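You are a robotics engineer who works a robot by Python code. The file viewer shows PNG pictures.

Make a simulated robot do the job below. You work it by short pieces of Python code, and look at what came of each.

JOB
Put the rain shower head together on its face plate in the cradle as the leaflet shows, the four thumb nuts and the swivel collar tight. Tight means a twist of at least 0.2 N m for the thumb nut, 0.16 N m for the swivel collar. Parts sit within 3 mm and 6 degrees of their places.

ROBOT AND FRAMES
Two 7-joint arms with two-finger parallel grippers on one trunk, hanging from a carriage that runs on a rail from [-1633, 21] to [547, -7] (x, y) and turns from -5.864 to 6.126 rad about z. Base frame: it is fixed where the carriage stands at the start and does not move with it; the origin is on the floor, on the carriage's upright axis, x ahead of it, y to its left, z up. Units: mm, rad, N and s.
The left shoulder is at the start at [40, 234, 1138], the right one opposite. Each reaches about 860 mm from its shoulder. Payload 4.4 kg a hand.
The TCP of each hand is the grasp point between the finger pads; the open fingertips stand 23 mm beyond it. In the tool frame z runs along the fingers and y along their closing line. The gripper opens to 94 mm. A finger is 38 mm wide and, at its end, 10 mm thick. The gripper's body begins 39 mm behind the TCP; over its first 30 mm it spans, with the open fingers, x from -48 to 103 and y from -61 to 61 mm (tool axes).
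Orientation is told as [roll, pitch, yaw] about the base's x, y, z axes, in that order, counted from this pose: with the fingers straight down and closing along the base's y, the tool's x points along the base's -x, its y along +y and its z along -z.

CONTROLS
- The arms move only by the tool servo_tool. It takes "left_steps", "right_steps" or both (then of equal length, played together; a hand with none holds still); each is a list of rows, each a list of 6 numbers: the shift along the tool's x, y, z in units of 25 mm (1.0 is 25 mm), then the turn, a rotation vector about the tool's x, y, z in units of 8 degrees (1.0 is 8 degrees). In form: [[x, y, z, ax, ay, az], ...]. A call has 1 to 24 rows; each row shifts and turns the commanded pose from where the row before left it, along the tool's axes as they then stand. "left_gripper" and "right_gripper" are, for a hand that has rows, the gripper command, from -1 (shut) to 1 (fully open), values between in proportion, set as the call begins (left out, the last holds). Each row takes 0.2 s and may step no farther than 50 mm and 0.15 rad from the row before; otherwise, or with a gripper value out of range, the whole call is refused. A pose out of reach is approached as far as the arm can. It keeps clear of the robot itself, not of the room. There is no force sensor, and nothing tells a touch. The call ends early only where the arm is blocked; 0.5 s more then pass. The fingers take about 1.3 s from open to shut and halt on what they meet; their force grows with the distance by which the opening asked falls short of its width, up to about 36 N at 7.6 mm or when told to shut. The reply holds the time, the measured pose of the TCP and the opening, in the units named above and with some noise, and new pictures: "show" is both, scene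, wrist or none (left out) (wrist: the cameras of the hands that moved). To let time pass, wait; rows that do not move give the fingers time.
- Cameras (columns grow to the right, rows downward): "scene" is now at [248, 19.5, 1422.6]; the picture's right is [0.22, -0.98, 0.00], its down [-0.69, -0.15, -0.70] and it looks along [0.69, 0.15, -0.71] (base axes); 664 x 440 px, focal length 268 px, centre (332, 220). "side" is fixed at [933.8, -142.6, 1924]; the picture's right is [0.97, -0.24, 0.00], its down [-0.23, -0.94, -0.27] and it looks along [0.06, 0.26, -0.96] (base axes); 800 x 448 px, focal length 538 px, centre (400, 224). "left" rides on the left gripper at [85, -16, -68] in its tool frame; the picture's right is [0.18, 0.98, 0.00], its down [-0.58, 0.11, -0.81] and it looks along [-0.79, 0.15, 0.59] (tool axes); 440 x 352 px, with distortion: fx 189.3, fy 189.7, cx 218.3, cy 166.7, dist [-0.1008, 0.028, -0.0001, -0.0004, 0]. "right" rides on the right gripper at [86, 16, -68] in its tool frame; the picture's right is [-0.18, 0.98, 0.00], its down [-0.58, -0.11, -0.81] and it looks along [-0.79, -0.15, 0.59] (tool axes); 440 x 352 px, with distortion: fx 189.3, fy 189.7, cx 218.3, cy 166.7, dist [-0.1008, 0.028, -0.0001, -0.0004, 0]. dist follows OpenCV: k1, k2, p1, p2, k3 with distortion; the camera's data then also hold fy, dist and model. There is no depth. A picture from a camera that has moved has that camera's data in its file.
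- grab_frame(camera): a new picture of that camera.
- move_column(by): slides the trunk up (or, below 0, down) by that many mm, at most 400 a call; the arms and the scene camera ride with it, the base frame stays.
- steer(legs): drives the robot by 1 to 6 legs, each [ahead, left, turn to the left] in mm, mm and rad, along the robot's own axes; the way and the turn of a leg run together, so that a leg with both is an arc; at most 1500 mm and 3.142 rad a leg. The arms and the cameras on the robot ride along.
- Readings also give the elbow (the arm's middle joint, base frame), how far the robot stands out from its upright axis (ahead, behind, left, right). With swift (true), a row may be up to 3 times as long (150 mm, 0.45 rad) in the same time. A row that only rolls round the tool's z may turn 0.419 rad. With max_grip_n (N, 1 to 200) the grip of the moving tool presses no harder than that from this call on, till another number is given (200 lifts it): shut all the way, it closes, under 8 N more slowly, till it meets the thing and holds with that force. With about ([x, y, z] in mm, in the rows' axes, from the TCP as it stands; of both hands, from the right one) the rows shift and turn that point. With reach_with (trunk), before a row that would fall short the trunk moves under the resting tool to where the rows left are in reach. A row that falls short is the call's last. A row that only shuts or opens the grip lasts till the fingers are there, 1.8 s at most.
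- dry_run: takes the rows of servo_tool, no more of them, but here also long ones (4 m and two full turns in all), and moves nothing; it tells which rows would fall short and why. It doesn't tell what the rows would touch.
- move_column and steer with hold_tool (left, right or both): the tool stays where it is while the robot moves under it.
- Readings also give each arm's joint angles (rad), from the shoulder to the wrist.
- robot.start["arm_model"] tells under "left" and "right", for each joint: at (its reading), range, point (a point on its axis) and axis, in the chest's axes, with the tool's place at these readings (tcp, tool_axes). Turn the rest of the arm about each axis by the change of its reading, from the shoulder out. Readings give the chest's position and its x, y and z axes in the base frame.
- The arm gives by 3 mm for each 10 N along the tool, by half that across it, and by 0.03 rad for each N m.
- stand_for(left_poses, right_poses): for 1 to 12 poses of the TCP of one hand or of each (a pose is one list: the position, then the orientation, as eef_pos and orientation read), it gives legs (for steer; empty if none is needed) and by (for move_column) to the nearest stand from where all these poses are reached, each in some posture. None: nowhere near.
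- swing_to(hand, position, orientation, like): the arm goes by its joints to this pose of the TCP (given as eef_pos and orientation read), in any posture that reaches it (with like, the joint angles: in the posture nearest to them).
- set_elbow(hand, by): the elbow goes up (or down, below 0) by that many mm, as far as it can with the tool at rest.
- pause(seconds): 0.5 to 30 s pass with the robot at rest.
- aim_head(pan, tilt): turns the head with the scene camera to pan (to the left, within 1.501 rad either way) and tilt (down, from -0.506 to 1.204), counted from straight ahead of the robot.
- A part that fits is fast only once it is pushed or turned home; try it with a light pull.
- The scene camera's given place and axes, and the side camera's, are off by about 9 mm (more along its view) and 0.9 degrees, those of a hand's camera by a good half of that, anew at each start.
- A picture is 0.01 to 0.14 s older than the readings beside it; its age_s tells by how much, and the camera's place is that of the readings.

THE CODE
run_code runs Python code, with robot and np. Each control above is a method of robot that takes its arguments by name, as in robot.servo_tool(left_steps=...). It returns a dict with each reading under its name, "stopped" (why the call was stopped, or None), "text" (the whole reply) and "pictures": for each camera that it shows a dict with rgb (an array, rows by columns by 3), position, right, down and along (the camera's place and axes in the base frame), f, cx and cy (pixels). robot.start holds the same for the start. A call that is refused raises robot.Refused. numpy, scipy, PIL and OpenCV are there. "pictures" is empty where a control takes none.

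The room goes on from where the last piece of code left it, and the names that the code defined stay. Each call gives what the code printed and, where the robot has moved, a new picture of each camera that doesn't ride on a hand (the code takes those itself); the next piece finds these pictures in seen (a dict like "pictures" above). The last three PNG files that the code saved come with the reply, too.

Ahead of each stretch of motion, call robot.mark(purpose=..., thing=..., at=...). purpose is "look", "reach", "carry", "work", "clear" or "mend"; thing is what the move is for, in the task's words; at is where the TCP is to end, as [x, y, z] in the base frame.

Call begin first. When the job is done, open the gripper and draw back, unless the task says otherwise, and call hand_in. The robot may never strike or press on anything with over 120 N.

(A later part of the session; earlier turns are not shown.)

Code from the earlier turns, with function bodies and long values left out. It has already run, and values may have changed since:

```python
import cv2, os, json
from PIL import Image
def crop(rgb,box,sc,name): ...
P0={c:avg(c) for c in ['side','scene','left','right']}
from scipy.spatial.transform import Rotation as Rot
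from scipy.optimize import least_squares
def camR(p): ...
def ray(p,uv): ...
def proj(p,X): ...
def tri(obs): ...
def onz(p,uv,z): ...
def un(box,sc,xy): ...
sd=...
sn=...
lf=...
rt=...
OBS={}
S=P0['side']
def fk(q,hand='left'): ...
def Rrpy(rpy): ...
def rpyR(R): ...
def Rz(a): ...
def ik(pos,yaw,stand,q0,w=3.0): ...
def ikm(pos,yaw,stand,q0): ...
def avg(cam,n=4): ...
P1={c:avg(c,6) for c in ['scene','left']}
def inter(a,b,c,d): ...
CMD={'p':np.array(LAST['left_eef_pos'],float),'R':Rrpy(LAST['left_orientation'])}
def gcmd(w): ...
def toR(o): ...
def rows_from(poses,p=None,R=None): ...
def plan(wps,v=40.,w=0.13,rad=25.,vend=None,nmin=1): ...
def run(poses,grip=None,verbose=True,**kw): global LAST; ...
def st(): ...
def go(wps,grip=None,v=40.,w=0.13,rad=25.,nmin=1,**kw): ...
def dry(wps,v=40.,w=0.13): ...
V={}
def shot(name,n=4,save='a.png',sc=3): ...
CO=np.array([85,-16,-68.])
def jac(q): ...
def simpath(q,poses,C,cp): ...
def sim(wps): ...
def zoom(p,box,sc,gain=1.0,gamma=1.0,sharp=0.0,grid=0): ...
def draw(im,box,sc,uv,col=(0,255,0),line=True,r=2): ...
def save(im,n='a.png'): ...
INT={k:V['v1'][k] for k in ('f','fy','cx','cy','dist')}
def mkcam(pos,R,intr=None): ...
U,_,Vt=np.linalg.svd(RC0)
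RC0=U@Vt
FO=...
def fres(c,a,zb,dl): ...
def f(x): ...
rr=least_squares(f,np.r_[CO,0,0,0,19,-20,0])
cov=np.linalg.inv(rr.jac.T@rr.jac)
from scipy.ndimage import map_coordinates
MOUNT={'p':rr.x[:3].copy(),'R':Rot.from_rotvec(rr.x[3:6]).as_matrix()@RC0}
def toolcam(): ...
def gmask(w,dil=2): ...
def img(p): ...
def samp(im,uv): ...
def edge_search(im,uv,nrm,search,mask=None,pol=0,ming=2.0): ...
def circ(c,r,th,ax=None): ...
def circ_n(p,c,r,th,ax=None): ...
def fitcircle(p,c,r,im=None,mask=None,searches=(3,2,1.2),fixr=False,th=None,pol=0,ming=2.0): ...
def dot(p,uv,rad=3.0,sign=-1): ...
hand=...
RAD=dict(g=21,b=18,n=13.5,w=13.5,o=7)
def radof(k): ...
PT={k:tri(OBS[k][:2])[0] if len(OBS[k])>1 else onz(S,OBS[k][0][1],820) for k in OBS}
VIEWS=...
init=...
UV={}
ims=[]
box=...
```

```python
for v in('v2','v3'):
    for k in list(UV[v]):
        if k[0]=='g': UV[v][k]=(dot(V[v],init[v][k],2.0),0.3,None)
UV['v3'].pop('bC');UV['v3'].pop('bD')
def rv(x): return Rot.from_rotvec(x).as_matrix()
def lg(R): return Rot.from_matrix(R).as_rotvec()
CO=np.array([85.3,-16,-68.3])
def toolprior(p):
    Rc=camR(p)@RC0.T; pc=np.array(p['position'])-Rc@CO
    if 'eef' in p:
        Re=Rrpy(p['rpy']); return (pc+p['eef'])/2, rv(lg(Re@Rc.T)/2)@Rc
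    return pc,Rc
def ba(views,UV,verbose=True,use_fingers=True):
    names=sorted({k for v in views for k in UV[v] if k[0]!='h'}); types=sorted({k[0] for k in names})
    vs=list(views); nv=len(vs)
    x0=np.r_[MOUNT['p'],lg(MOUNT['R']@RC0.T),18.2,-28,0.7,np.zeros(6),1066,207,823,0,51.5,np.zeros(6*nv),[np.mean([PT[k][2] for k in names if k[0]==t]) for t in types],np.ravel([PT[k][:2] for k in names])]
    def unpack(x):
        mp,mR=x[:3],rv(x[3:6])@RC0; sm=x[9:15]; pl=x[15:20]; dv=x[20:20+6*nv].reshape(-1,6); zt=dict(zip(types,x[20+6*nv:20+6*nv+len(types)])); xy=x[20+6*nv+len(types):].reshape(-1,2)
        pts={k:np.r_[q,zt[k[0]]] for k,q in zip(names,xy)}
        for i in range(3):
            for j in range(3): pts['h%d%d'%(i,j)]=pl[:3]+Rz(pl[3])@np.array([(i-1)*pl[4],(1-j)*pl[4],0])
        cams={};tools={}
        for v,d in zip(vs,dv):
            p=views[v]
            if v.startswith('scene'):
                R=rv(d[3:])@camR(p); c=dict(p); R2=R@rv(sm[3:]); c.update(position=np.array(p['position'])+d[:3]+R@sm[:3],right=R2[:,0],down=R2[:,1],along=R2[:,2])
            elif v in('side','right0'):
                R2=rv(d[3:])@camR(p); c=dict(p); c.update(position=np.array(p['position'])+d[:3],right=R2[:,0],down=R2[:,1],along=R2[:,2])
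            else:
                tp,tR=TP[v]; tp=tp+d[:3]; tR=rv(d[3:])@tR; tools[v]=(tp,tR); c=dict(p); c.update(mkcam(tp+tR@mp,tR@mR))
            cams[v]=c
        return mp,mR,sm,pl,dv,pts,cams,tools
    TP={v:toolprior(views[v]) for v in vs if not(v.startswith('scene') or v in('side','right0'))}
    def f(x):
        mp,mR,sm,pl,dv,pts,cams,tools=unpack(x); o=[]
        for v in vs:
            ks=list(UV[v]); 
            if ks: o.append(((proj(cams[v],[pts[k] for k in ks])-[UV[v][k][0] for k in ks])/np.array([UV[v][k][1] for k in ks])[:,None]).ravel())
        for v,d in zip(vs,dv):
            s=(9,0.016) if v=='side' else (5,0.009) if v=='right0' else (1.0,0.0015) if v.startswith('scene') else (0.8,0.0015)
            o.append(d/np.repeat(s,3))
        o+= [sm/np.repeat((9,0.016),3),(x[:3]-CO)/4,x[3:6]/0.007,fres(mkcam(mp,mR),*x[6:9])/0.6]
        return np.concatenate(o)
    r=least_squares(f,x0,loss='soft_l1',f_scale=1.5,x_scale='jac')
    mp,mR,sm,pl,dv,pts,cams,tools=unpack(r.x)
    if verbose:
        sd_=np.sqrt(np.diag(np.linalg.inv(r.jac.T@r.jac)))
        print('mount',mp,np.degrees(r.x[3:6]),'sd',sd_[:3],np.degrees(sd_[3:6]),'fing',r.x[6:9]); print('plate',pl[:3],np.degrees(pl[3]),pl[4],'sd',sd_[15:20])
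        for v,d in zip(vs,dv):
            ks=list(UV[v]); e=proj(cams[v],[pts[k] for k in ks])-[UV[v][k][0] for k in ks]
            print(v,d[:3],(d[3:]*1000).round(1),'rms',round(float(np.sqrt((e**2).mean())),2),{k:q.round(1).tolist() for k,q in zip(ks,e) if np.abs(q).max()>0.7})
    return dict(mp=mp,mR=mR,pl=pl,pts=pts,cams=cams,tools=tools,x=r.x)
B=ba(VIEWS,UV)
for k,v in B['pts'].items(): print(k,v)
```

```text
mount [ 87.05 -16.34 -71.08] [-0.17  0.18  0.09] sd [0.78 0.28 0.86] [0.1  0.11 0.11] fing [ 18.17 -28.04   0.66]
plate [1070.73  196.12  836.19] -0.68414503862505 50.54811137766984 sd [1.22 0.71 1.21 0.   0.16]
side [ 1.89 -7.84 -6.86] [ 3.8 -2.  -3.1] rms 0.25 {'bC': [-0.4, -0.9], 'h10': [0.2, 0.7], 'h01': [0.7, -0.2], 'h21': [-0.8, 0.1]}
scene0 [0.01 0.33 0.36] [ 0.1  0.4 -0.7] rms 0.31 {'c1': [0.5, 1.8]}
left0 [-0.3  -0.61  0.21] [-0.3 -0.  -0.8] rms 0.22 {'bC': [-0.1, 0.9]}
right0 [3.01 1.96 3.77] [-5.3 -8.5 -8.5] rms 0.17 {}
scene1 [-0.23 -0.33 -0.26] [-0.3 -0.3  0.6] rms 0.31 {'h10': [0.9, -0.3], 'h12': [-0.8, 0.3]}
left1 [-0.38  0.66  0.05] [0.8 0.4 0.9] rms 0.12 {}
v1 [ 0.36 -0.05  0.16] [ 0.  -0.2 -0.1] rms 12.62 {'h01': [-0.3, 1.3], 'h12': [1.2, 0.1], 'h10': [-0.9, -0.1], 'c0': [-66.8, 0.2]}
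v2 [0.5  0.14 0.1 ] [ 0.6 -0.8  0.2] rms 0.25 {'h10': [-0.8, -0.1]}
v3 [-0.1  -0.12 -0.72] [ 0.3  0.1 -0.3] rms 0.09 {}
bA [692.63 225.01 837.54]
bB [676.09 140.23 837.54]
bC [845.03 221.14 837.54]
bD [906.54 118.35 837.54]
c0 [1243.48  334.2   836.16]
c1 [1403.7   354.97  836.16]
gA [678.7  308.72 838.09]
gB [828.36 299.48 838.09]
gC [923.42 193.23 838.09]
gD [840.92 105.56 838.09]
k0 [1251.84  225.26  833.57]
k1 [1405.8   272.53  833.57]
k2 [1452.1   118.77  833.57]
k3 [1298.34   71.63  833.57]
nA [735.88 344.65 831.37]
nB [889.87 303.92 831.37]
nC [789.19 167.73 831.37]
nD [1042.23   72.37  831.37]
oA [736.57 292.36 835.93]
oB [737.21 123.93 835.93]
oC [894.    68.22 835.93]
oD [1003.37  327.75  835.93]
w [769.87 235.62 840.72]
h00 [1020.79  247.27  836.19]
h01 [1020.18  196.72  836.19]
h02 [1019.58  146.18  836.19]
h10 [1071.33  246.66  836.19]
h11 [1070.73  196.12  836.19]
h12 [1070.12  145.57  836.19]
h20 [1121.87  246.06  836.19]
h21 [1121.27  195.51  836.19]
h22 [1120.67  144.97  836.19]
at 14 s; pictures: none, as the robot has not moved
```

```python
UV['v1'].pop('c0')
def holes(pl):
    d={}
    for i in range(3):
        for j in range(3):
            pit=pl[4] if (i!=1 and j!=1) else pl[5]
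            d['h%d%d'%(i,j)]=pl[:3]+Rz(pl[3])@np.array([(i-1)*pit,(1-j)*pit,0])
    return d
def ba(views,UV,verbose=True):
    names=sorted({k for v in views for k in UV[v] if k[0]!='h'}); types=sorted({k[0] for k in names})
    vs=list(views); nv=len(vs); N=21
    x0=np.r_[MOUNT['p'],lg(MOUNT['R']@RC0.T),18.2,-28,0.7,np.zeros(6),1070,196,836,0,51,49.5,np.zeros(6*nv),[np.mean([PT[k][2] for k in names if k[0]==t]) for t in types],np.ravel([PT[k][:2] for k in names])]
    TP={v:toolprior(views[v]) for v in vs if not(v.startswith('scene') or v in('side','right0'))}
    def unpack(x):
        mp,mR=x[:3],rv(x[3:6])@RC0; sm=x[9:15]; pl=x[15:N]; dv=x[N:N+6*nv].reshape(-1,6); zt=dict(zip(types,x[N+6*nv:N+6*nv+len(types)])); xy=x[N+6*nv+len(types):].reshape(-1,2)
        pts={k:np.r_[q,zt[k[0]]] for k,q in zip(names,xy)}; pts.update(holes(pl))
        cams={};tools={}
        for v,d in zip(vs,dv):
            p=views[v]
            if v.startswith('scene'):
                R=rv(d[3:])@camR(p); c=dict(p); R2=R@rv(sm[3:]); c.update(position=np.array(p['position'])+d[:3]+R@sm[:3],right=R2[:,0],down=R2[:,1],along=R2[:,2])
            elif v in('side','right0'):
                R2=rv(d[3:])@camR(p); c=dict(p); c.update(position=np.array(p['position'])+d[:3],right=R2[:,0],down=R2[:,1],along=R2[:,2])
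            else:
                tp,tR=TP[v]; tp=tp+d[:3]; tR=rv(d[3:])@tR; tools[v]=(tp,tR); c=dict(p); c.update(mkcam(tp+tR@mp,tR@mR))
            cams[v]=c
        return mp,mR,sm,pl,dv,pts,cams,tools
    def f(x):
        mp,mR,sm,pl,dv,pts,cams,tools=unpack(x); o=[]
        for v in vs:
            ks=list(UV[v])
            if ks: o.append(((proj(cams[v],[pts[k] for k in ks])-[UV[v][k][0] for k in ks])/np.array([UV[v][k][1] for k in ks])[:,None]).ravel())
        for v,d in zip(vs,dv):
            s=(9,0.016) if v=='side' else (5,0.009) if v=='right0' else (1.0,0.0015) if v.startswith('scene') else (0.8,0.0015)
            o.append(d/np.repeat(s,3))
        o+= [sm/np.repeat((9,0.016),3),(x[:3]-CO)/4,x[3:6]/0.007,fres(mkcam(mp,mR),*x[6:9])/0.6]
        return np.concatenate(o)
    r=least_squares(f,x0,loss='soft_l1',f_scale=1.5,x_scale='jac')
    mp,mR,sm,pl,dv,pts,cams,tools=unpack(r.x)
    if verbose:
        sd_=np.sqrt(np.diag(np.linalg.inv(r.jac.T@r.jac)))
        print('mount',mp,np.degrees(r.x[3:6]),'sd',sd_[:3],np.degrees(sd_[3:6]),'fing',r.x[6:9]); print('plate',pl[:3],np.degrees(pl[3]),pl[4:],'sd',sd_[15:21])
        for v,d in zip(vs,dv):
            ks=list(UV[v]); e=proj(cams[v],[pts[k] for k in ks])-[UV[v][k][0] for k in ks]
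            print(v,d[:3],(d[3:]*1000).round(1),'rms',round(float(np.sqrt((e**2).mean())),2),{k:q.round(1).tolist() for k,q in zip(ks,e) if np.abs(q).max()>0.6})
    return dict(mp=mp,mR=mR,pl=pl,pts=pts,cams=cams,tools=tools,x=r.x)
PT.update(B['pts'])
B=ba(VIEWS,UV); PT.update(B['pts']); MOUNT.update(p=B['mp'],R=B['mR'])
print({k:v.round(1).tolist() for k,v in B['pts'].items()})
for v in('v1','v2','v3'):
    print(v,'true-cmd',B['tools'][v][0]-V[v]['cmd'][0],(1000*lg(B['tools'][v][1]@V[v]['cmd'][1].T)).round(1))
    c=B['cams'][v]
    for k in UV[v]:
        if radof(k) and k[0]!='o':
            o=fitcircle(c,PT[k],radof(k)-0.5,mask=gmask(V[v]['w']),searches=(2,1.5,1)); print('   ',k,(o['c']-PT[k])[:2],round(o['r'],2),round(o['rms'],2))
c=B['cams']['v3']
def around(c,X,half=28): 
    u=proj(c,X)[0]; return (int(u[0]-half),int(u[1]-half),int(u[0]+half),int(u[1]+half))
ims=[zoom(c,around(c,PT[k]-[0,0,6]),12,1.2,0.7,1.5) for k in('w','nC')]
ims2=[zoom(B['cams']['right0'],around(B['cams']['right0'],PT[k]-[0,0,6],14),24,1.2,0.7,0) for k in('w','bA')]
save(np.vstack([np.hstack(ims),np.hstack(ims2)]))
```

```text
mount [ 87.08 -16.37 -71.02] [-0.19  0.16  0.09] sd [0.78 0.27 0.86] [0.1  0.11 0.11] fing [ 18.17 -28.01   0.66]
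plate [1070.75  196.05  836.39] -0.6799492143806367 [50.1  52.09] sd [1.21 0.7  1.18 0.   0.15 0.18]
side [ 3.31 -6.34 -6.31] [ 2.5 -0.8 -2.9] rms 0.15 {'bC': [-0.4, -0.9]}
scene0 [0.05 0.34 0.31] [ 0.1  0.4 -0.7] rms 0.29 {'c1': [0.6, 1.7]}
left0 [-0.4  -0.68  0.17] [-0.4 -0.  -0.9] rms 0.2 {'bC': [-0.2, 0.9]}
right0 [2.84 2.14 3.84] [-5.4 -8.6 -9. ] rms 0.17 {}
scene1 [-0.28 -0.31 -0.22] [-0.3 -0.4  0.6] rms 0.15 {}
left1 [-0.41  0.66  0.02] [0.7 0.4 0.9] rms 0.12 {}
v1 [ 0.48 -0.02  0.19] [ 0.  -0.1 -0.2] rms 0.07 {}
v2 [0.51 0.1  0.12] [ 0.8 -0.9  0.3] rms 0.11 {}
v3 [-0.1  -0.1  -0.69] [ 0.3  0.1 -0.3] rms 0.09 {}
{'bA': [692.6, 225.1, 837.6], 'bB': [676.0, 140.3, 837.6], 'bC': [845.1, 221.1, 837.6], 'bD': [906.6, 118.4, 837.6], 'c0': [1243.1, 332.6, 837.8], 'c1': [1402.6, 353.9, 837.8], 'gA': [678.7, 308.8, 838.1], 'gB': [828.4, 299.5, 838.1], 'gC': [923.5, 193.2, 838.1], 'gD': [841.0, 105.6, 838.1], 'k0': [1251.7, 225.1, 833.9], 'k1': [1405.5, 272.3, 833.9], 'k2': [1451.8, 118.6, 833.9], 'k3': [1298.2, 71.6, 833.9], 'nA': [735.9, 344.7, 831.4], 'nB': [889.9, 303.9, 831.4], 'nC': [789.2, 167.8, 831.4], 'nD': [1042.4, 72.4, 831.4], 'oA': [736.6, 292.4, 836.0], 'oB': [737.2, 124.0, 836.0], 'oC': [894.0, 68.3, 836.0], 'oD': [1003.5, 327.8, 836.0], 'w': [769.9, 235.7, 840.7], 'h00': [1021.3, 246.7, 836.4], 'h01': [1018.7, 196.7, 836.4], 'h02': [1020.1, 146.6, 836.4], 'h10': [1071.4, 248.1, 836.4], 'h11': [1070.8, 196.1, 836.4], 'h12': [1070.1, 144.0, 836.4], 'h20': [1121.4, 245.6, 836.4], 'h21': [1122.8, 195.4, 836.4], 'h22': [1120.3, 145.4, 836.4]}
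v1 true-cmd [-1.79  0.12  2.22] [ 1.4 -0.5 -1.8]
    h02 [-0.05  0.04] 17.99 0.07
    h01 [-0.09 -0.07] 13.95 0.07
    h00 [-0.1  -0.09] 17.95 0.11
    h12 [0.03 0.09] 13.63 0.04
    h11 [0.23 0.1 ] 9.6 0.07
    h10 [ 0.05 -0.11] 13.67 0.05
    h22 [-0.13 -0.01] 17.47 0.12
    h21 [0.03 0.06] 13.31 0.05
    h20 [-0.2  -0.03] 17.51 0.07
    nD [ 0.02 -0.02] 12.91 0.08
v2 true-cmd [-2.5  -0.98  0.95] [ 1.1  3.7 -2.5]
    gD [-0.47  0.51] 20.83 0.18
    bC [0.13 0.15] 17.27 0.12
    gB [-0.35 -0.57] 20.85 0.21
    gC [-0.83  0.05] 20.93 0.19
    nB [-0.29 -0.24] 12.63 0.13
    bD [ 0.15 -0.17] 17.15 0.24
    h01 [-0.13 -0.19] 13.19 0.1
    h00 [-0.15 -0.1 ] 17.27 0.06
    h11 [-0.36 -0.  ] 8.98 0.06
    h10 [0.21 0.06] 13.18 0.08
v3 true-cmd [-1.21  0.32  2.72] [-1.1  0.9  4.4]
    nC [-0.02  0.05] 12.77 0.16
    w [-0.07 -0.01] 13.06 0.15
    nA [-0.01  0.01] 12.78 0.15
    gD [-0.41  0.13] 21.12 0.29
at 14 s; pictures: a.png
```

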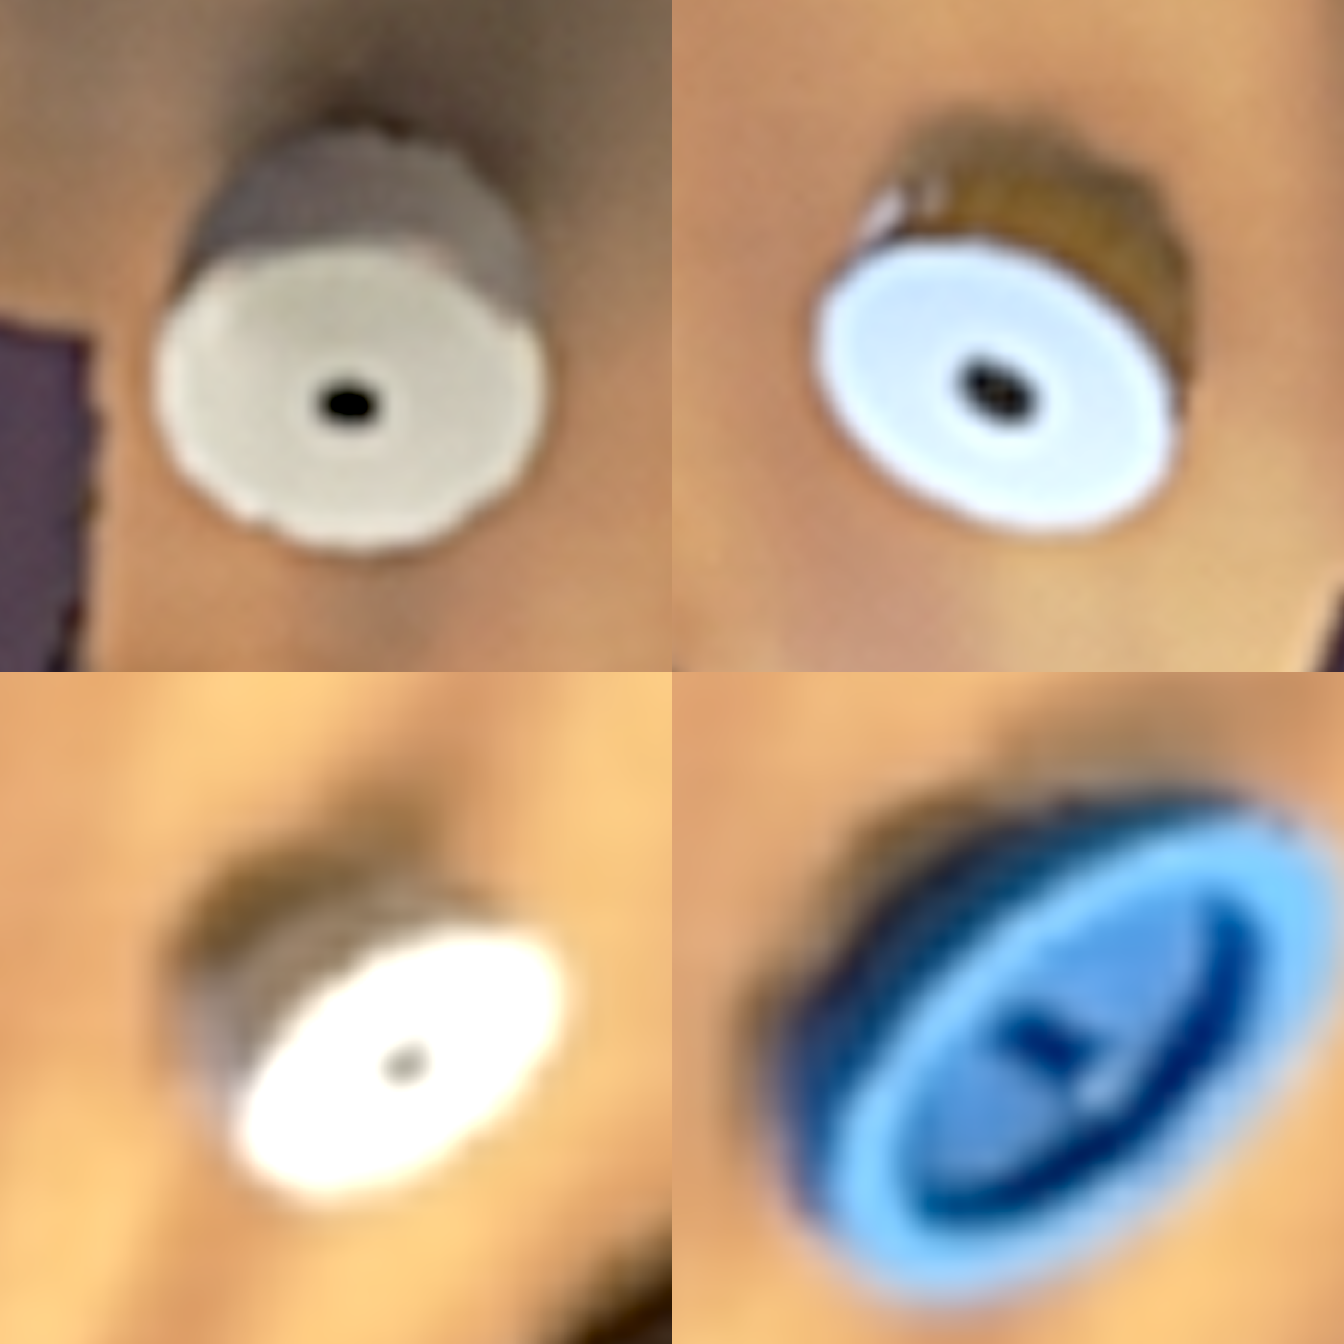

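```python
def lin(p,g=2.2): return (255*(np.clip(img(p),0,255)/255)**g).astype(np.float32)
for g in(1,1.6,2.2,3):
    print(g,[[round(fitcircle(B['cams'][v],PT[k],radof(k),im=lin(V[v],g),searches=(2,1.5,1),ming=0.5)['r'],2) for v,k in L] for L in ([('v1','h02'),('v1','h00'),('v1','h22'),('v1','h20'),('v2','h00')],[('v1','h01'),('v1','h12'),('v1','h21'),('v2','h01')],[('v1','h11'),('v2','h11')],[('v1','nD'),('v2','nB'),('v3','nC'),('v3','nA')],[('v3','w')],[('v2','bC'),('v2','bD')])])
def unwrap(c,cen,r,z0,z1,sc=14,span=80):
    a=np.arctan2(c['position'][1]-cen[1],c['position'][0]-cen[0]); th=a+np.radians(np.linspace(-span,span,300)); zs=np.arange(z1,z0,-1/sc)
    uv=np.stack([proj(c,circ([cen[0],cen[1],z],r,th)) for z in zs]); im=img(c); im=im+1.0*(im-cv2.GaussianBlur(im,(0,0),1.1))
    o=np.clip(255*1.3*(np.clip(samp(im,uv),0,255)/255)**0.6,0,255).astype(np.uint8).copy()
    for z in range(int(np.ceil(z0/2))*2,int(z1)+1,2):
        Y=int((z1-z)*sc); cv2.line(o,(0,Y),(10,Y),(0,255,0),1); cv2.line(o,(145,Y),(155,Y),(0,255,0),1); cv2.putText(o,str(z),(12,Y+4),0,0.4,(0,255,0),1)
    return o
cs=B['cams']
row1=[unwrap(cs[v],PT[k],r,808,844) for v,k,r in [('v3','w',13),('v3','nC',12.6),('v3','nA',12.6),('v3','gD',21),('v2','gC',21)]]
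row2=[unwrap(cs[v],PT[k],r,808,844) for v,k,r in [('v3','bD',17),('v2','bD',17),('v3','bD',14),('right0','bC',17),('scene1','gC',21)]]
save(np.vstack([np.hstack(row1),np.hstack(row2)]))
# cradle corner on the table and table edges
print(tri([(cs['v1'],un((0,0),3.5,(583,33))),(cs['v2'],un((0,0),3.5,(437,473))),(cs['scene1'],un((0,200),5,(888,797)))]))
print(tri([(cs['side'],un((200,90),3.5,(1472,455))),(cs['scene1'],un((0,200),5,(968,40))),(cs['scene0'],un((170,90),6,(1255,265)))]))
print(tri([(cs['side'],un((150,0),5,(1265,585))),(cs['scene1'],un((0,200),5,(131,815))),(cs['v1'],un((0,0),3.5,(1234,437)))]))
print('back corner',onz(cs['side'],(546,10),820))
```

```text
1 [[np.float64(17.99), np.float64(17.95), np.float64(17.47), np.float64(17.51), np.float64(17.27)], [np.float64(13.95), np.float64(13.63), np.float64(13.31), np.float64(13.19)], [np.float64(9.6), np.float64(8.92)], [np.float64(12.91), np.float64(12.63), np.float64(12.77), np.float64(12.78)], [np.float64(13.06)], [np.float64(17.27), np.float64(17.18)]]
1.6 [[np.float64(18.28), np.float64(18.22), np.float64(18.02), np.float64(18.0), np.float64(17.88)], [np.float64(14.24), np.float64(14.1), np.float64(13.86), np.float64(13.78)], [np.float64(10.05), np.float64(9.51)], [np.float64(12.64), np.float64(12.46), np.float64(12.58), np.float64(12.61)], [np.float64(12.92)], [np.float64(17.07), np.float64(17.08)]]
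2.2 [[np.float64(18.51), np.float64(18.43), np.float64(18.43), np.float64(18.37), np.float64(18.31)], [np.float64(14.46), np.float64(14.42), np.float64(14.26), np.float64(14.18)], [np.float64(10.36), np.float64(9.96)], [np.float64(12.4), np.float64(12.36), np.float64(12.42), np.float64(12.49)], [np.float64(12.77)], [np.float64(16.89), np.float64(16.98)]]
3 [[np.float64(18.74), np.float64(18.64), np.float64(18.82), np.float64(18.75), np.float64(18.71)], [np.float64(14.67), np.float64(14.71), np.float64(14.65), np.float64(14.57)], [np.float64(10.65), np.float64(10.4)], [np.float64(12.13), np.float64(12.31), np.float64(12.24), np.float64(12.36)], [np.float64(12.39)], [np.float64(16.68), np.float64(16.85)]]
(array([966.01,  94.13, 819.41]), [0.2, 0.2, 0.2])
(array([1469.61,   43.29,  815.21]), [0.5, 0.7, 1.1])
(array([1078.64,  387.2 ,  821.08]), [0.2, 1.3, 1.2])
back corner [1478.37  574.21  820.  ]
at 14 s; pictures: a.png
```

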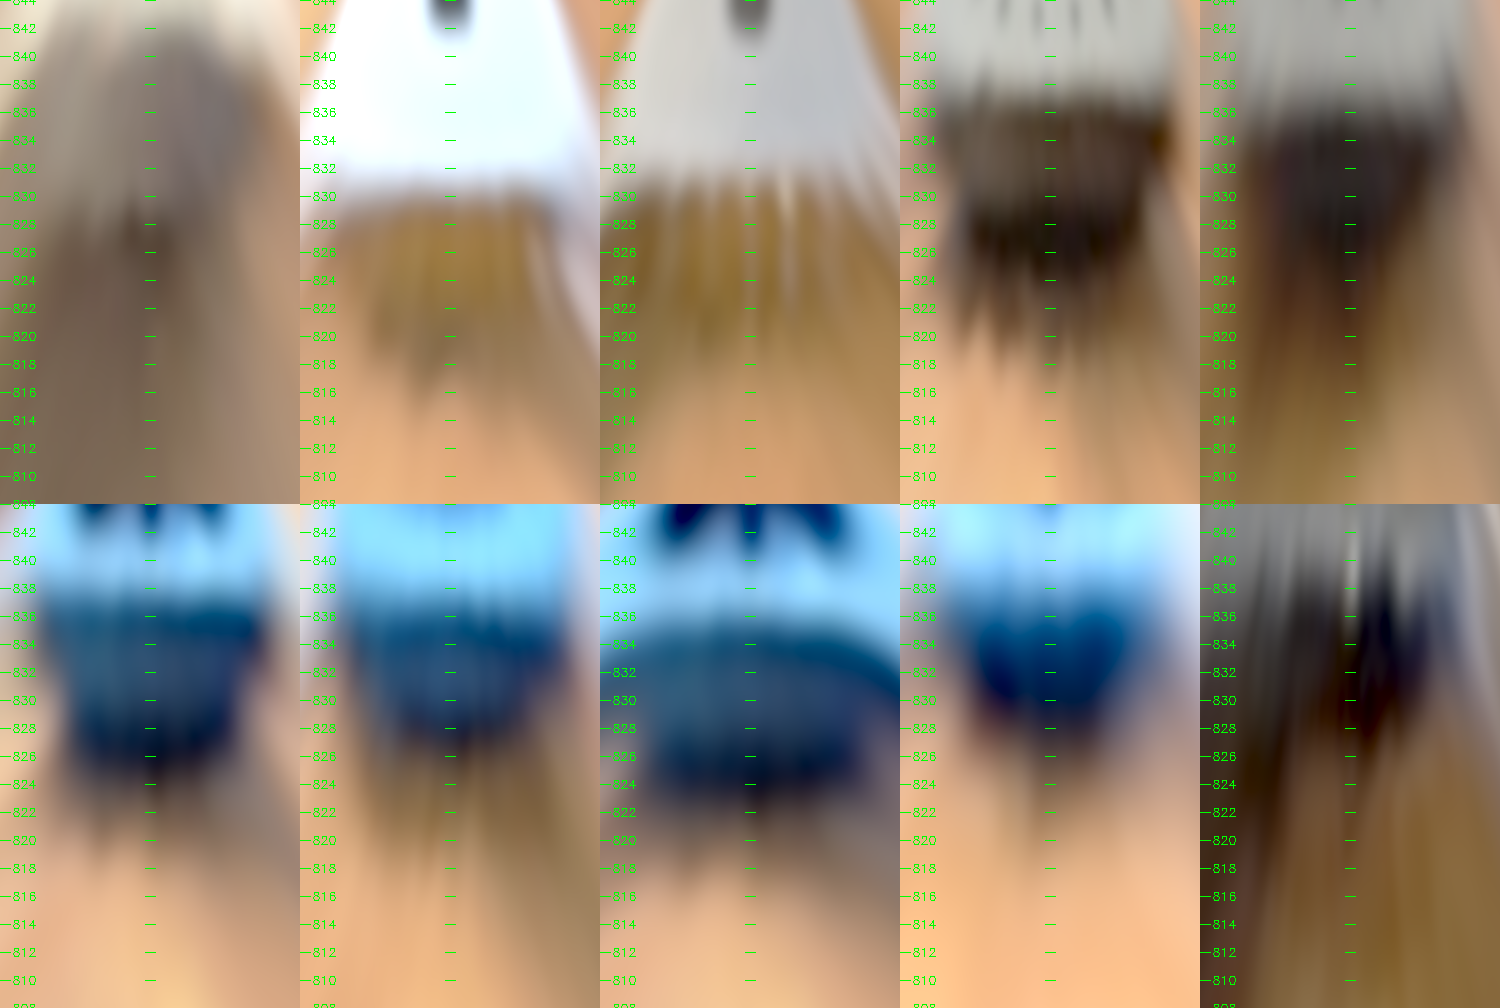

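```python
G=2.4
PL=B['pl'].copy()
RADS=dict(g=21.,b=17.,n=12.3,w=12.7,o=6.8)
def radof(k):
    if k[0]=='h': return {0:10.55,1:14.55,2:18.55}[(k[1]!='1')+(k[2]!='1')]
    return RADS.get(k[0]) if k not in('brass','collar') else None
def camof(p,tp,tR):
    c=dict(p); c.update(mkcam(tp+tR@MOUNT['p'],tR@MOUNT['R'])); return c
def localize(p,circles,mask=None,sp=0.9,sr=0.0015,searches=(3,2,1.2,1.0),verbose=True):
    """circles: list of (name,centre,radius,polarity); returns true tool pose"""
    tp0,tR0=toolprior(p); im=lin(p,G); mask=gmask(p['w']) if mask is None else mask; x=np.zeros(6+len(circles)); th=np.linspace(0,2*np.pi,48,endpoint=False)
    def cam(x): return camof(p,tp0+x[:3],rv(x[3:6])@tR0)
    for s in searches:
        c=cam(x); D=[]
        for i,(k,cen,r,pol) in enumerate(circles):
            if (np.array(cen)-c['position'])@c['along']<20: continue
            uv,n=circ_n(c,cen,r+x[6+i],th); e,ok,g=edge_search(im,uv,n,s,mask,pol,0.7)
            if ok.sum()>=12: D.append((i,k,cen,r,th[ok],e[ok],n[ok],np.minimum(g[ok]/np.median(g[ok]),1)))
        def f(x):
            c=cam(x); return np.concatenate([w*((proj(c,circ(cen,r+x[6+i],t))-e)*n).sum(1)/0.4 for i,k,cen,r,t,e,n,w in D]+[x[:3]/sp,x[3:6]/sr,x[6:]/0.15])
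        o=least_squares(f,x,loss='soft_l1',f_scale=0.6,x_scale=np.r_[1,1,1,.01,.01,.01,np.ones(len(circles))]); x=o.x
    p['tp'],p['tR']=tp0+x[:3],rv(x[3:6])@tR0; c=cam(x); p['cam']=c
    if verbose:
        sd_=np.sqrt(np.diag(np.linalg.inv(o.jac.T@o.jac)))
        print('tool',p['tp'],'vs read',x[:3],(x[3:6]*1000).round(1),'sd',sd_[:3],'true-cmd',p['tp']-p['cmd'][0],(1000*lg(p['tR']@p['cmd'][1].T)).round(1))
        print('   ',' '.join('%s:%d/%.2f/%+.2f'%(k,len(t),np.median(np.abs(((proj(c,circ(cen,r+x[6+i],t))-e)*n).sum(1)))*1.48,x[6+i]) for i,k,cen,r,t,e,n,w in D))
    return c
ONTABLE={k for k in PT if k[0] in 'gbnwo' and k!='brass'}
def tablecircles(skip=()): return [(k,PT[k],radof(k),0) for k in sorted(ONTABLE) if k[0] in 'nbw' and k not in skip]
def overlay(c,circles,box=(0,0,440,200),sc=3.5,gamma=0.8,sharp=1.0,gain=1.1):
    im=zoom(c,box,sc,gain,gamma,sharp)
    for k,cen,r,*_ in circles:
        if (np.array(cen)-c['position'])@c['along']>20: draw(im,box,sc,proj(c,circ(cen,r,np.linspace(0,6.2832,60))))
    return im
robot.mark(purpose='reach',thing='white centre nozzle',at=[770,236,854])
go([((771.1,235.4,875),0.0),((771.1,235.4,851.5),0.0)],v=15,rad=10)
p=shot('w0',save=None); c=localize(p,tablecircles()); save(overlay(c,tablecircles()))
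```

```text
t 15.7 cmd [771.1 235.4 851.5] err [0.1 0.7 4.2] rpy [-0.001, 0.001, 0.004] rerr [-1.  1.  4.] w 42.4 
   q [0.344, 1.328, -1.689, 2.119, 0.321, -0.806, 1.983] elb [846.1, 433.9, 1260.4] chest [447.6, -7.4, 1375.8]
tool [769.87 234.96 853.76] vs read [-0.54 -0.89 -0.83] [-1.2  1.  -0.1] sd [0.09 0.05 0.06] true-cmd [-1.23 -0.44  2.26] [-1.8  1.7  3.7]
    bA:20/0.17/+0.13 bC:15/0.31/-1.06 nA:48/0.14/+0.12 nC:48/0.06/+0.11 w:44/0.45/+0.37
at 16 s; pictures: scene, side, a.png
```

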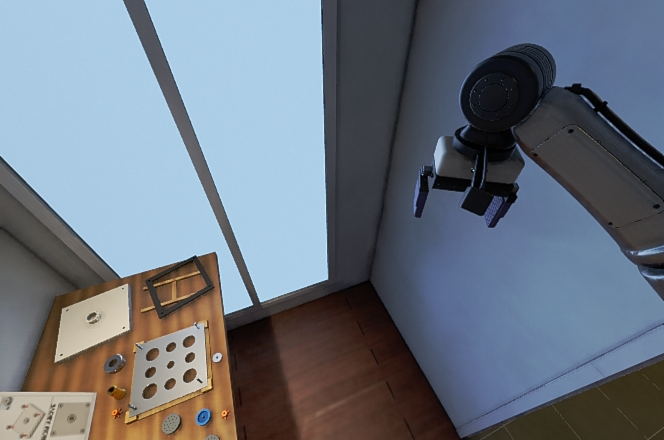

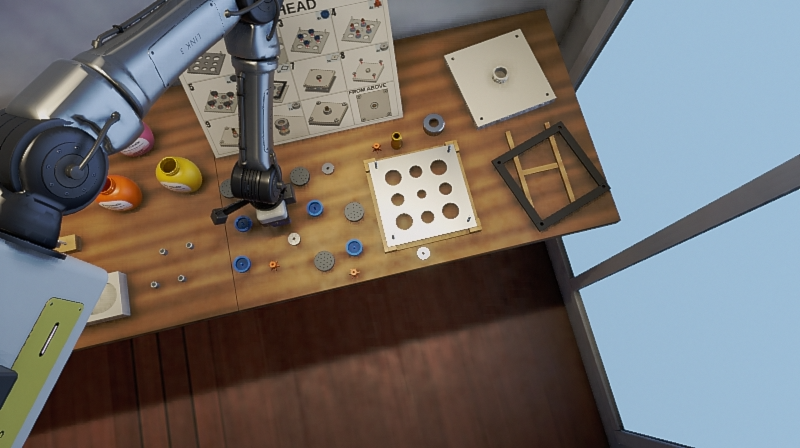

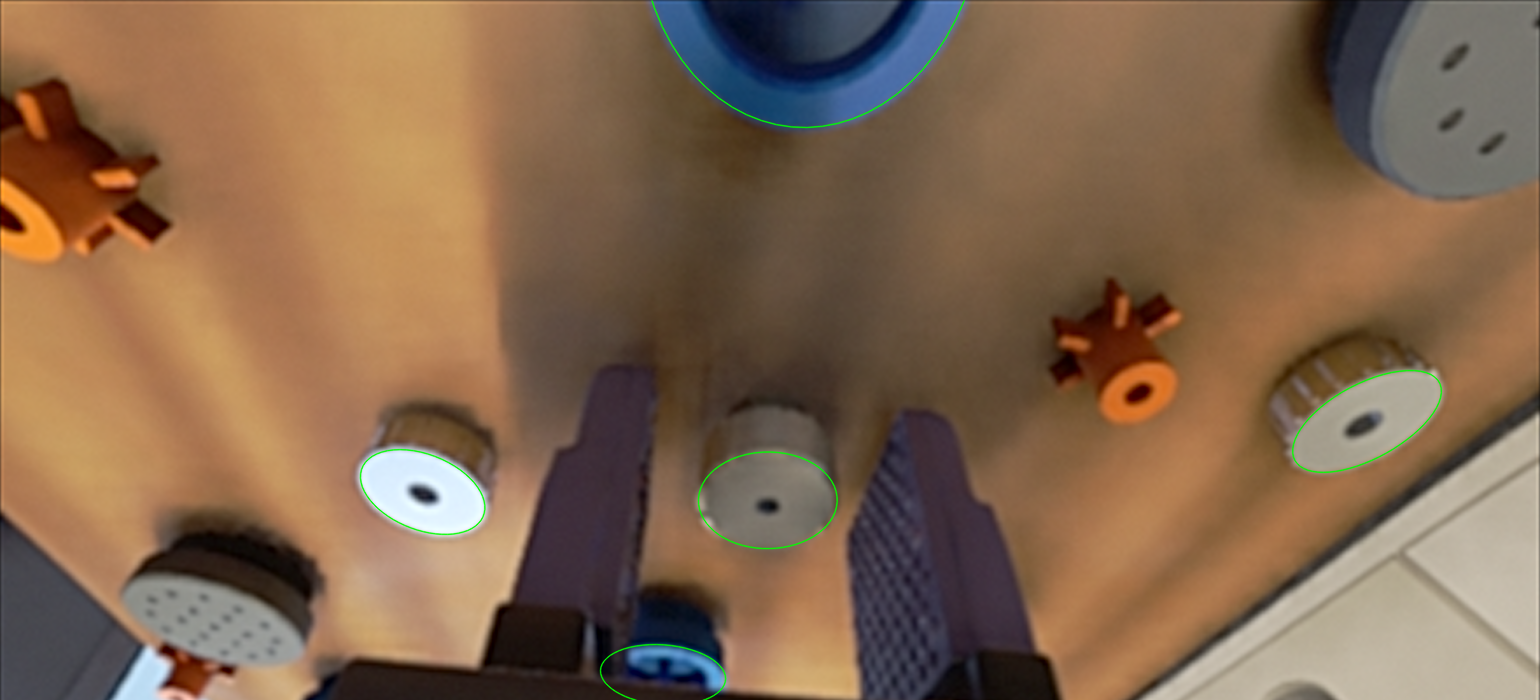

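```python
def grip(w,force=None):
    kw={} if force is None else dict(max_grip_n=force)
    return run([(CMD['p'].copy(),CMD['R'].copy())],grip=w,**kw)
d3=dot(V['v3'],proj(cs['v3'],PT['w'])[0]); d0=dot(V['w0'],proj(c,PT['w'])[0],3.5)
print('tri',tri([(cs['v3'],d3),(c,d0)]),onz(c,d0,PT['w'][2]),onz(cs['v3'],d3,PT['w'][2]))
grip(0,15)
p=shot('w1',save=None); c=localize(p,tablecircles(('w','bC')))
d1=dot(p,proj(c,PT['w'])[0],3.5); X=onz(c,d1,PT['w'][2]); print(d0,d1,X,p['tR'].T@(X-p['tp']))
save(zoom(p,(150,90,290,190),9,1.3,0.7,1.0))
```

```text
tri (array([769.84, 235.71, 841.3 ]), [0.1, 0.1]) [770.38 235.87 840.75] [770.28 235.71 840.75]
t 17.3 cmd [771.1 235.4 851.5] err [-0.2  0.7  3.9] rpy [-0.001, 0.001, 0.004] rerr [-1.  1.  4.] w 24.6 
   q [0.344, 1.328, -1.689, 2.119, 0.319, -0.806, 1.983] elb [846.1, 433.9, 1260.4] chest [447.5, -7.4, 1375.8]
tool [769.52 235.   853.39] vs read [-0.64 -0.85 -0.94] [-1.1 -0.5  0.1] sd [0.08 0.06 0.06] true-cmd [-1.58 -0.4   1.89] [-1.7  0.2  3.9]
    bA:20/0.13/+0.09 nA:48/0.13/+0.15 nC:48/0.09/+0.10
[219.06 144.12] [217.8 144.7] [770.35 235.15 840.75] [-0.83  0.16 12.64]
at 17 s; pictures: scene, side, a.png
```

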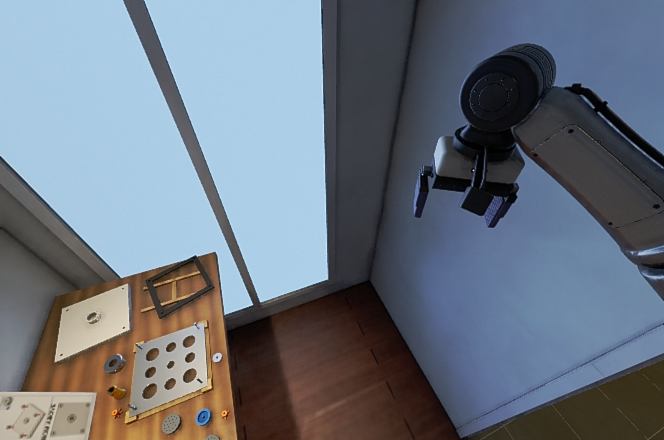

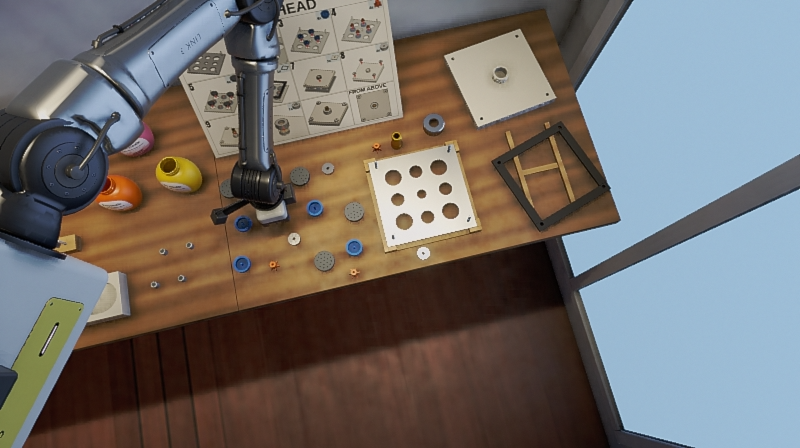

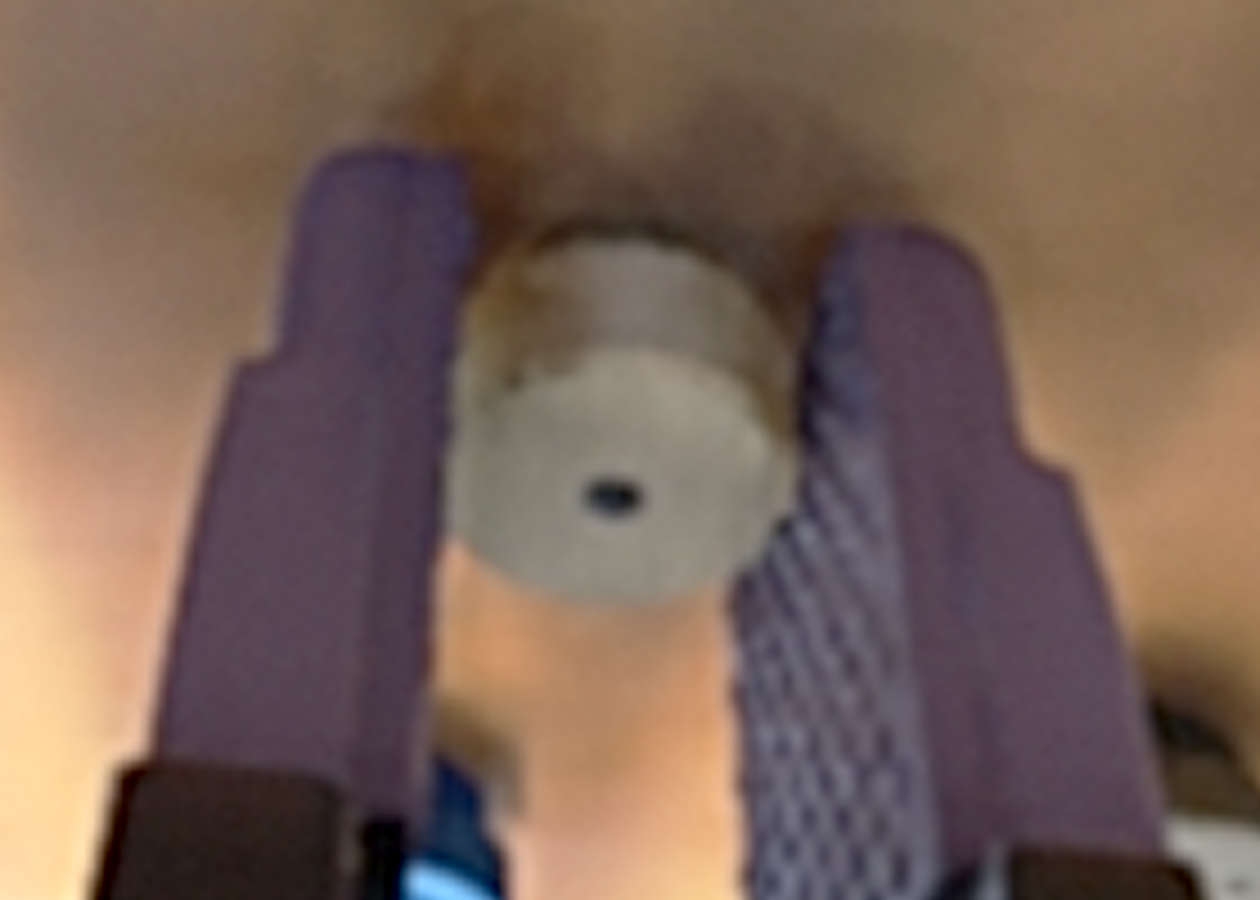

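```python
HOLES=['h%d%d'%(i,j) for i in range(3) for j in range(3)]
FILLED={}
def platecircles(skip=()): return [(k,PT[k],radof(k),1) for k in HOLES if k not in FILLED and k not in skip]
def heldmask(w,cyls,dil=3):
    m=gmask(w,0); c=toolcam(); th=np.linspace(0,6.283,24)
    for x,y,z0,z1,r in cyls:
        X=np.vstack([circ([x,y,z],r,th) for z in(z0,z1)]); cv2.fillConvexPoly(m,cv2.convexHull(np.round(proj(c,X)).astype(np.int32)),1)
    return cv2.dilate(m,np.ones((2*dil+1,2*dil+1),np.uint8))
robot.mark(purpose='carry',thing='white centre nozzle',at=[1070.5,196,861])
go([((771.1,235.4,890),0.0),((1072,196,890),0.0),((1072,196,874),0.0)],rad=22)
p=shot('w2',save=None); m=heldmask(p['w'],[(-0.4,0.1,12,25,13),(-0.4,0.1,25,34,10)])
c=localize(p,platecircles(),m); d=dot(p,d1,3.5); print(d,d1)
save(overlay(c,platecircles()))
```

```text
t 20.0 cmd [1072.  196.  874.] err [-1.6 -0.1  0.4] rpy [-0.001, 0.001, 0.004] rerr [-1.  1.  4.] w 24.7 
   q [0.747, 1.182, -1.48, 1.429, 1.323, -0.866, 0.93] elb [899.4, 373.4, 1253.8] chest [448.1, -6.1, 1378.2]
tool [1070.39  195.9   874.96] vs read [-0.36 -0.24  0.04] [2.8 1.1 0.7] sd [0.06 0.08 0.07] true-cmd [-1.61 -0.1   0.96] [1.5 1.3 4.5]
    h00:48/0.15/-0.06 h01:37/0.13/-0.05 h02:33/0.18/-0.09 h10:35/0.13/-0.12 h12:48/0.12/-0.07 h21:15/0.15/-0.02 h22:32/0.12/-0.03
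[217.64 144.92] [217.8 144.7]
at 20 s; pictures: scene, side, a.png
```

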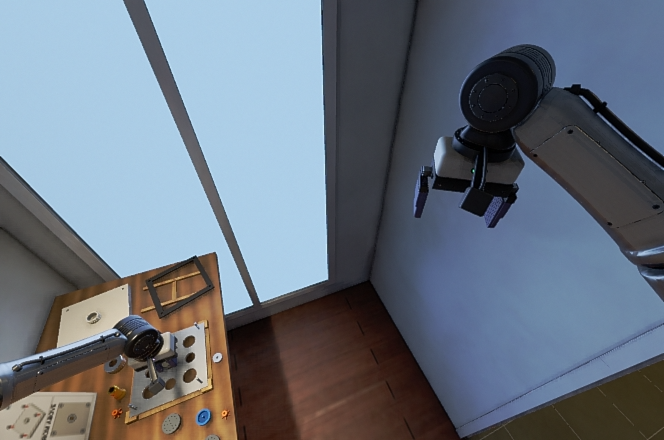

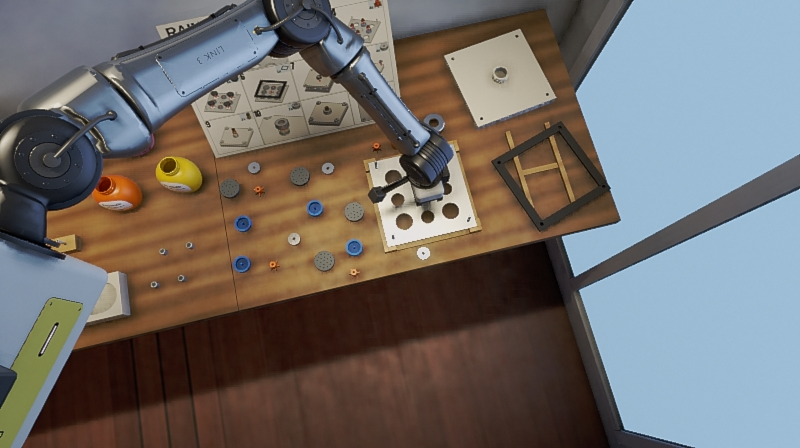

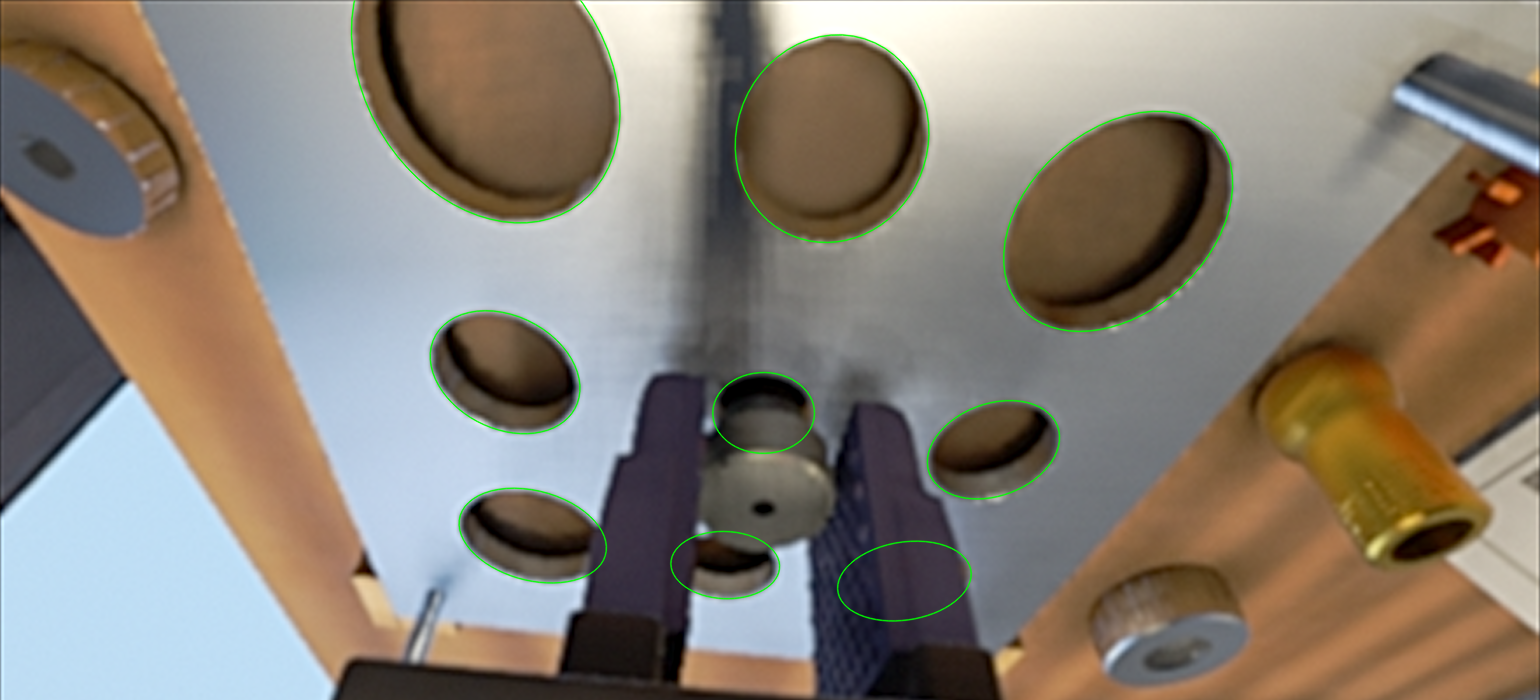

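```python
go([((1072,196,859.7),0.0)],v=5)
p=shot('w3',save=None); c=localize(p,platecircles(),m); d=dot(p,d1,3.5); print(d,d1)
X=onz(c,d,849); print(X)
save(zoom(p,(150,90,290,190),9,1.3,0.7,1.0))
```

```text
t 21.2 cmd [1072.   196.   859.7] err [-0.1  0.3  0.9] rpy [-0.001, 0.001, 0.004] rerr [-1.  1.  4.] w 24.7 
   q [0.731, 1.154, -1.482, 1.386, 1.326, -0.846, 0.916] elb [901.3, 367.5, 1244.0] chest [448.1, -6.1, 1378.1]
tool [1071.02  195.52  861.49] vs read [-0.48 -0.48  0.75] [1.1 0.8 1.4] sd [0.05 0.06 0.06] true-cmd [-0.98 -0.48  1.79] [-0.1  2.5  4.4]
    h00:48/0.16/-0.08 h01:40/0.20/-0.09 h02:35/0.25/-0.08 h10:34/0.15/-0.12 h12:48/0.10/-0.09 h21:30/0.11/-0.22 h22:32/0.11/-0.13
[217.67 144.86] [217.8 144.7]
[1071.81  195.59  849.  ]
at 21 s; pictures: scene, side, a.png
```

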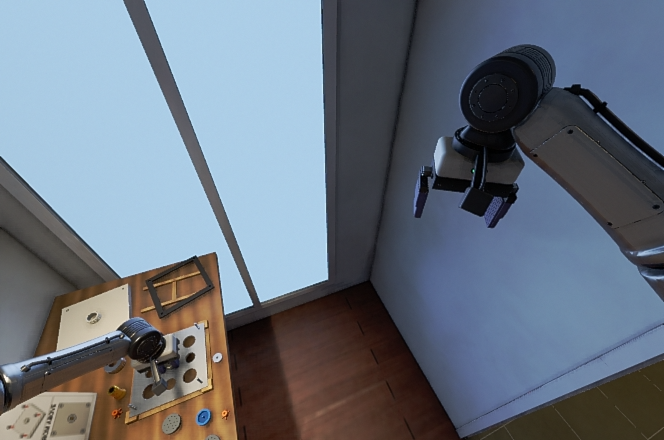

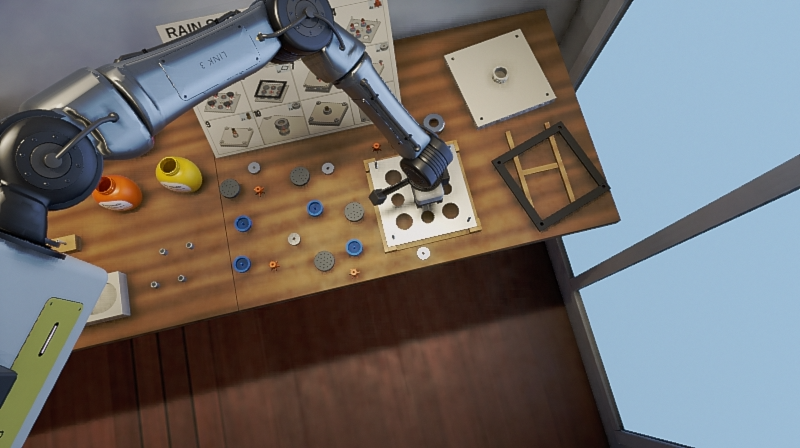

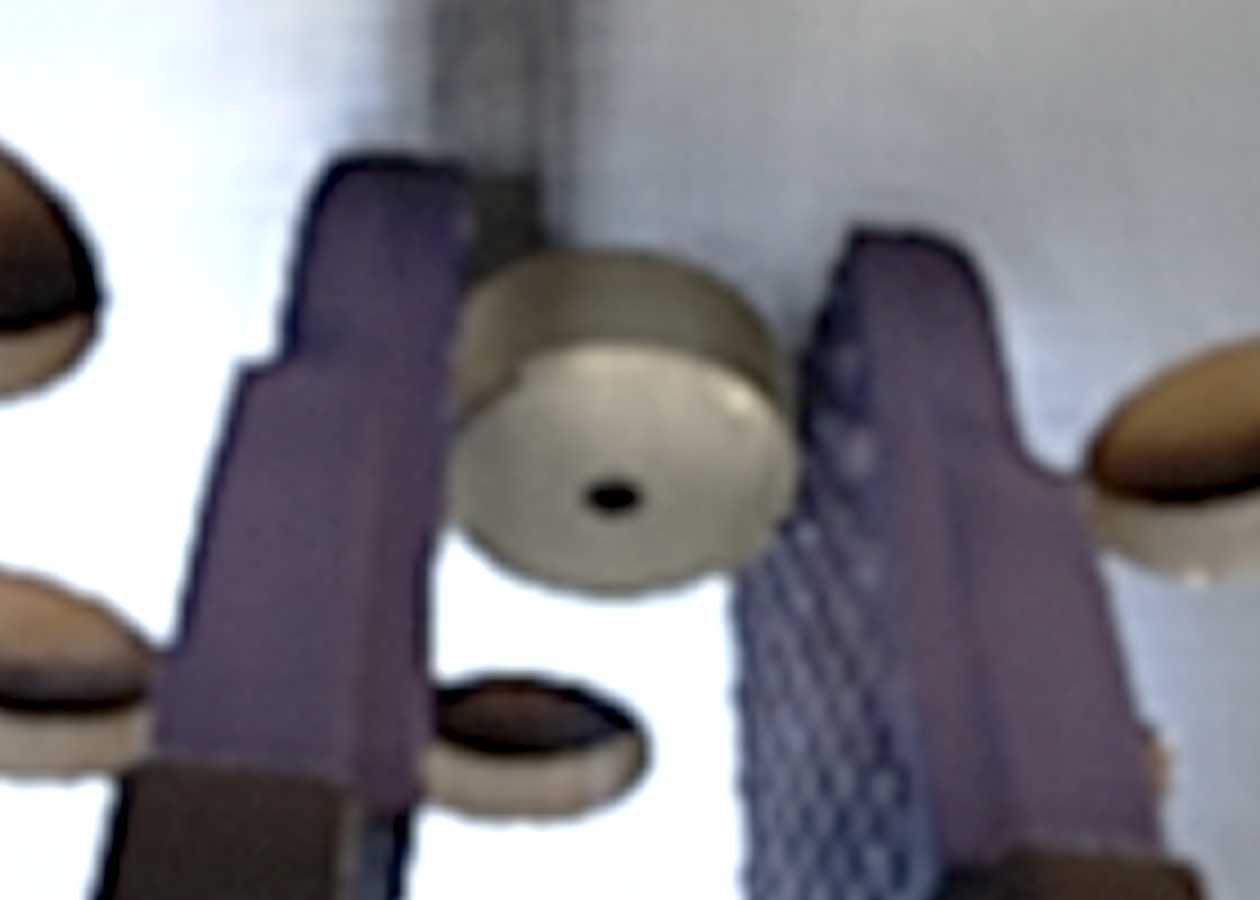

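```python
go([((1072,196,857.9),0.0)],v=5)
p=shot('w4',save=None); c=localize(p,platecircles(),m); d=dot(p,d1,3.5); print(d,d1)
X=onz(c,d,849); print(X)
save(np.hstack([zoom(p,(180,100,260,170),9,1.3,0.7,1.0)[:560],unwrap(c,PT['h11'],13,820,860)]))
```

```text
t 21.5 cmd [1072.   196.   857.9] err [-1.3  0.   3.7] rpy [0.0, 0.001, 0.004] rerr [-0.  1.  4.] w 24.7 
   q [0.73, 1.152, -1.48, 1.384, 1.325, -0.846, 0.918] elb [899.8, 367.0, 1243.9] chest [448.1, -6.0, 1378.3]
tool [1070.98  195.42  860.93] vs read [ 0.11 -0.15 -0.44] [0.7 2.4 0.7] sd [0.05 0.06 0.06] true-cmd [-1.02 -0.58  3.03] [1.  2.1 5.1]
    h00:48/0.19/-0.07 h01:37/0.20/-0.04 h02:35/0.28/-0.09 h10:34/0.21/-0.16 h12:48/0.09/-0.09 h21:30/0.12/-0.22 h22:31/0.09/-0.09
[217.64 144.88] [217.8 144.7]
[1071.22  195.38  849.  ]
at 22 s; pictures: scene, side, a.png
```

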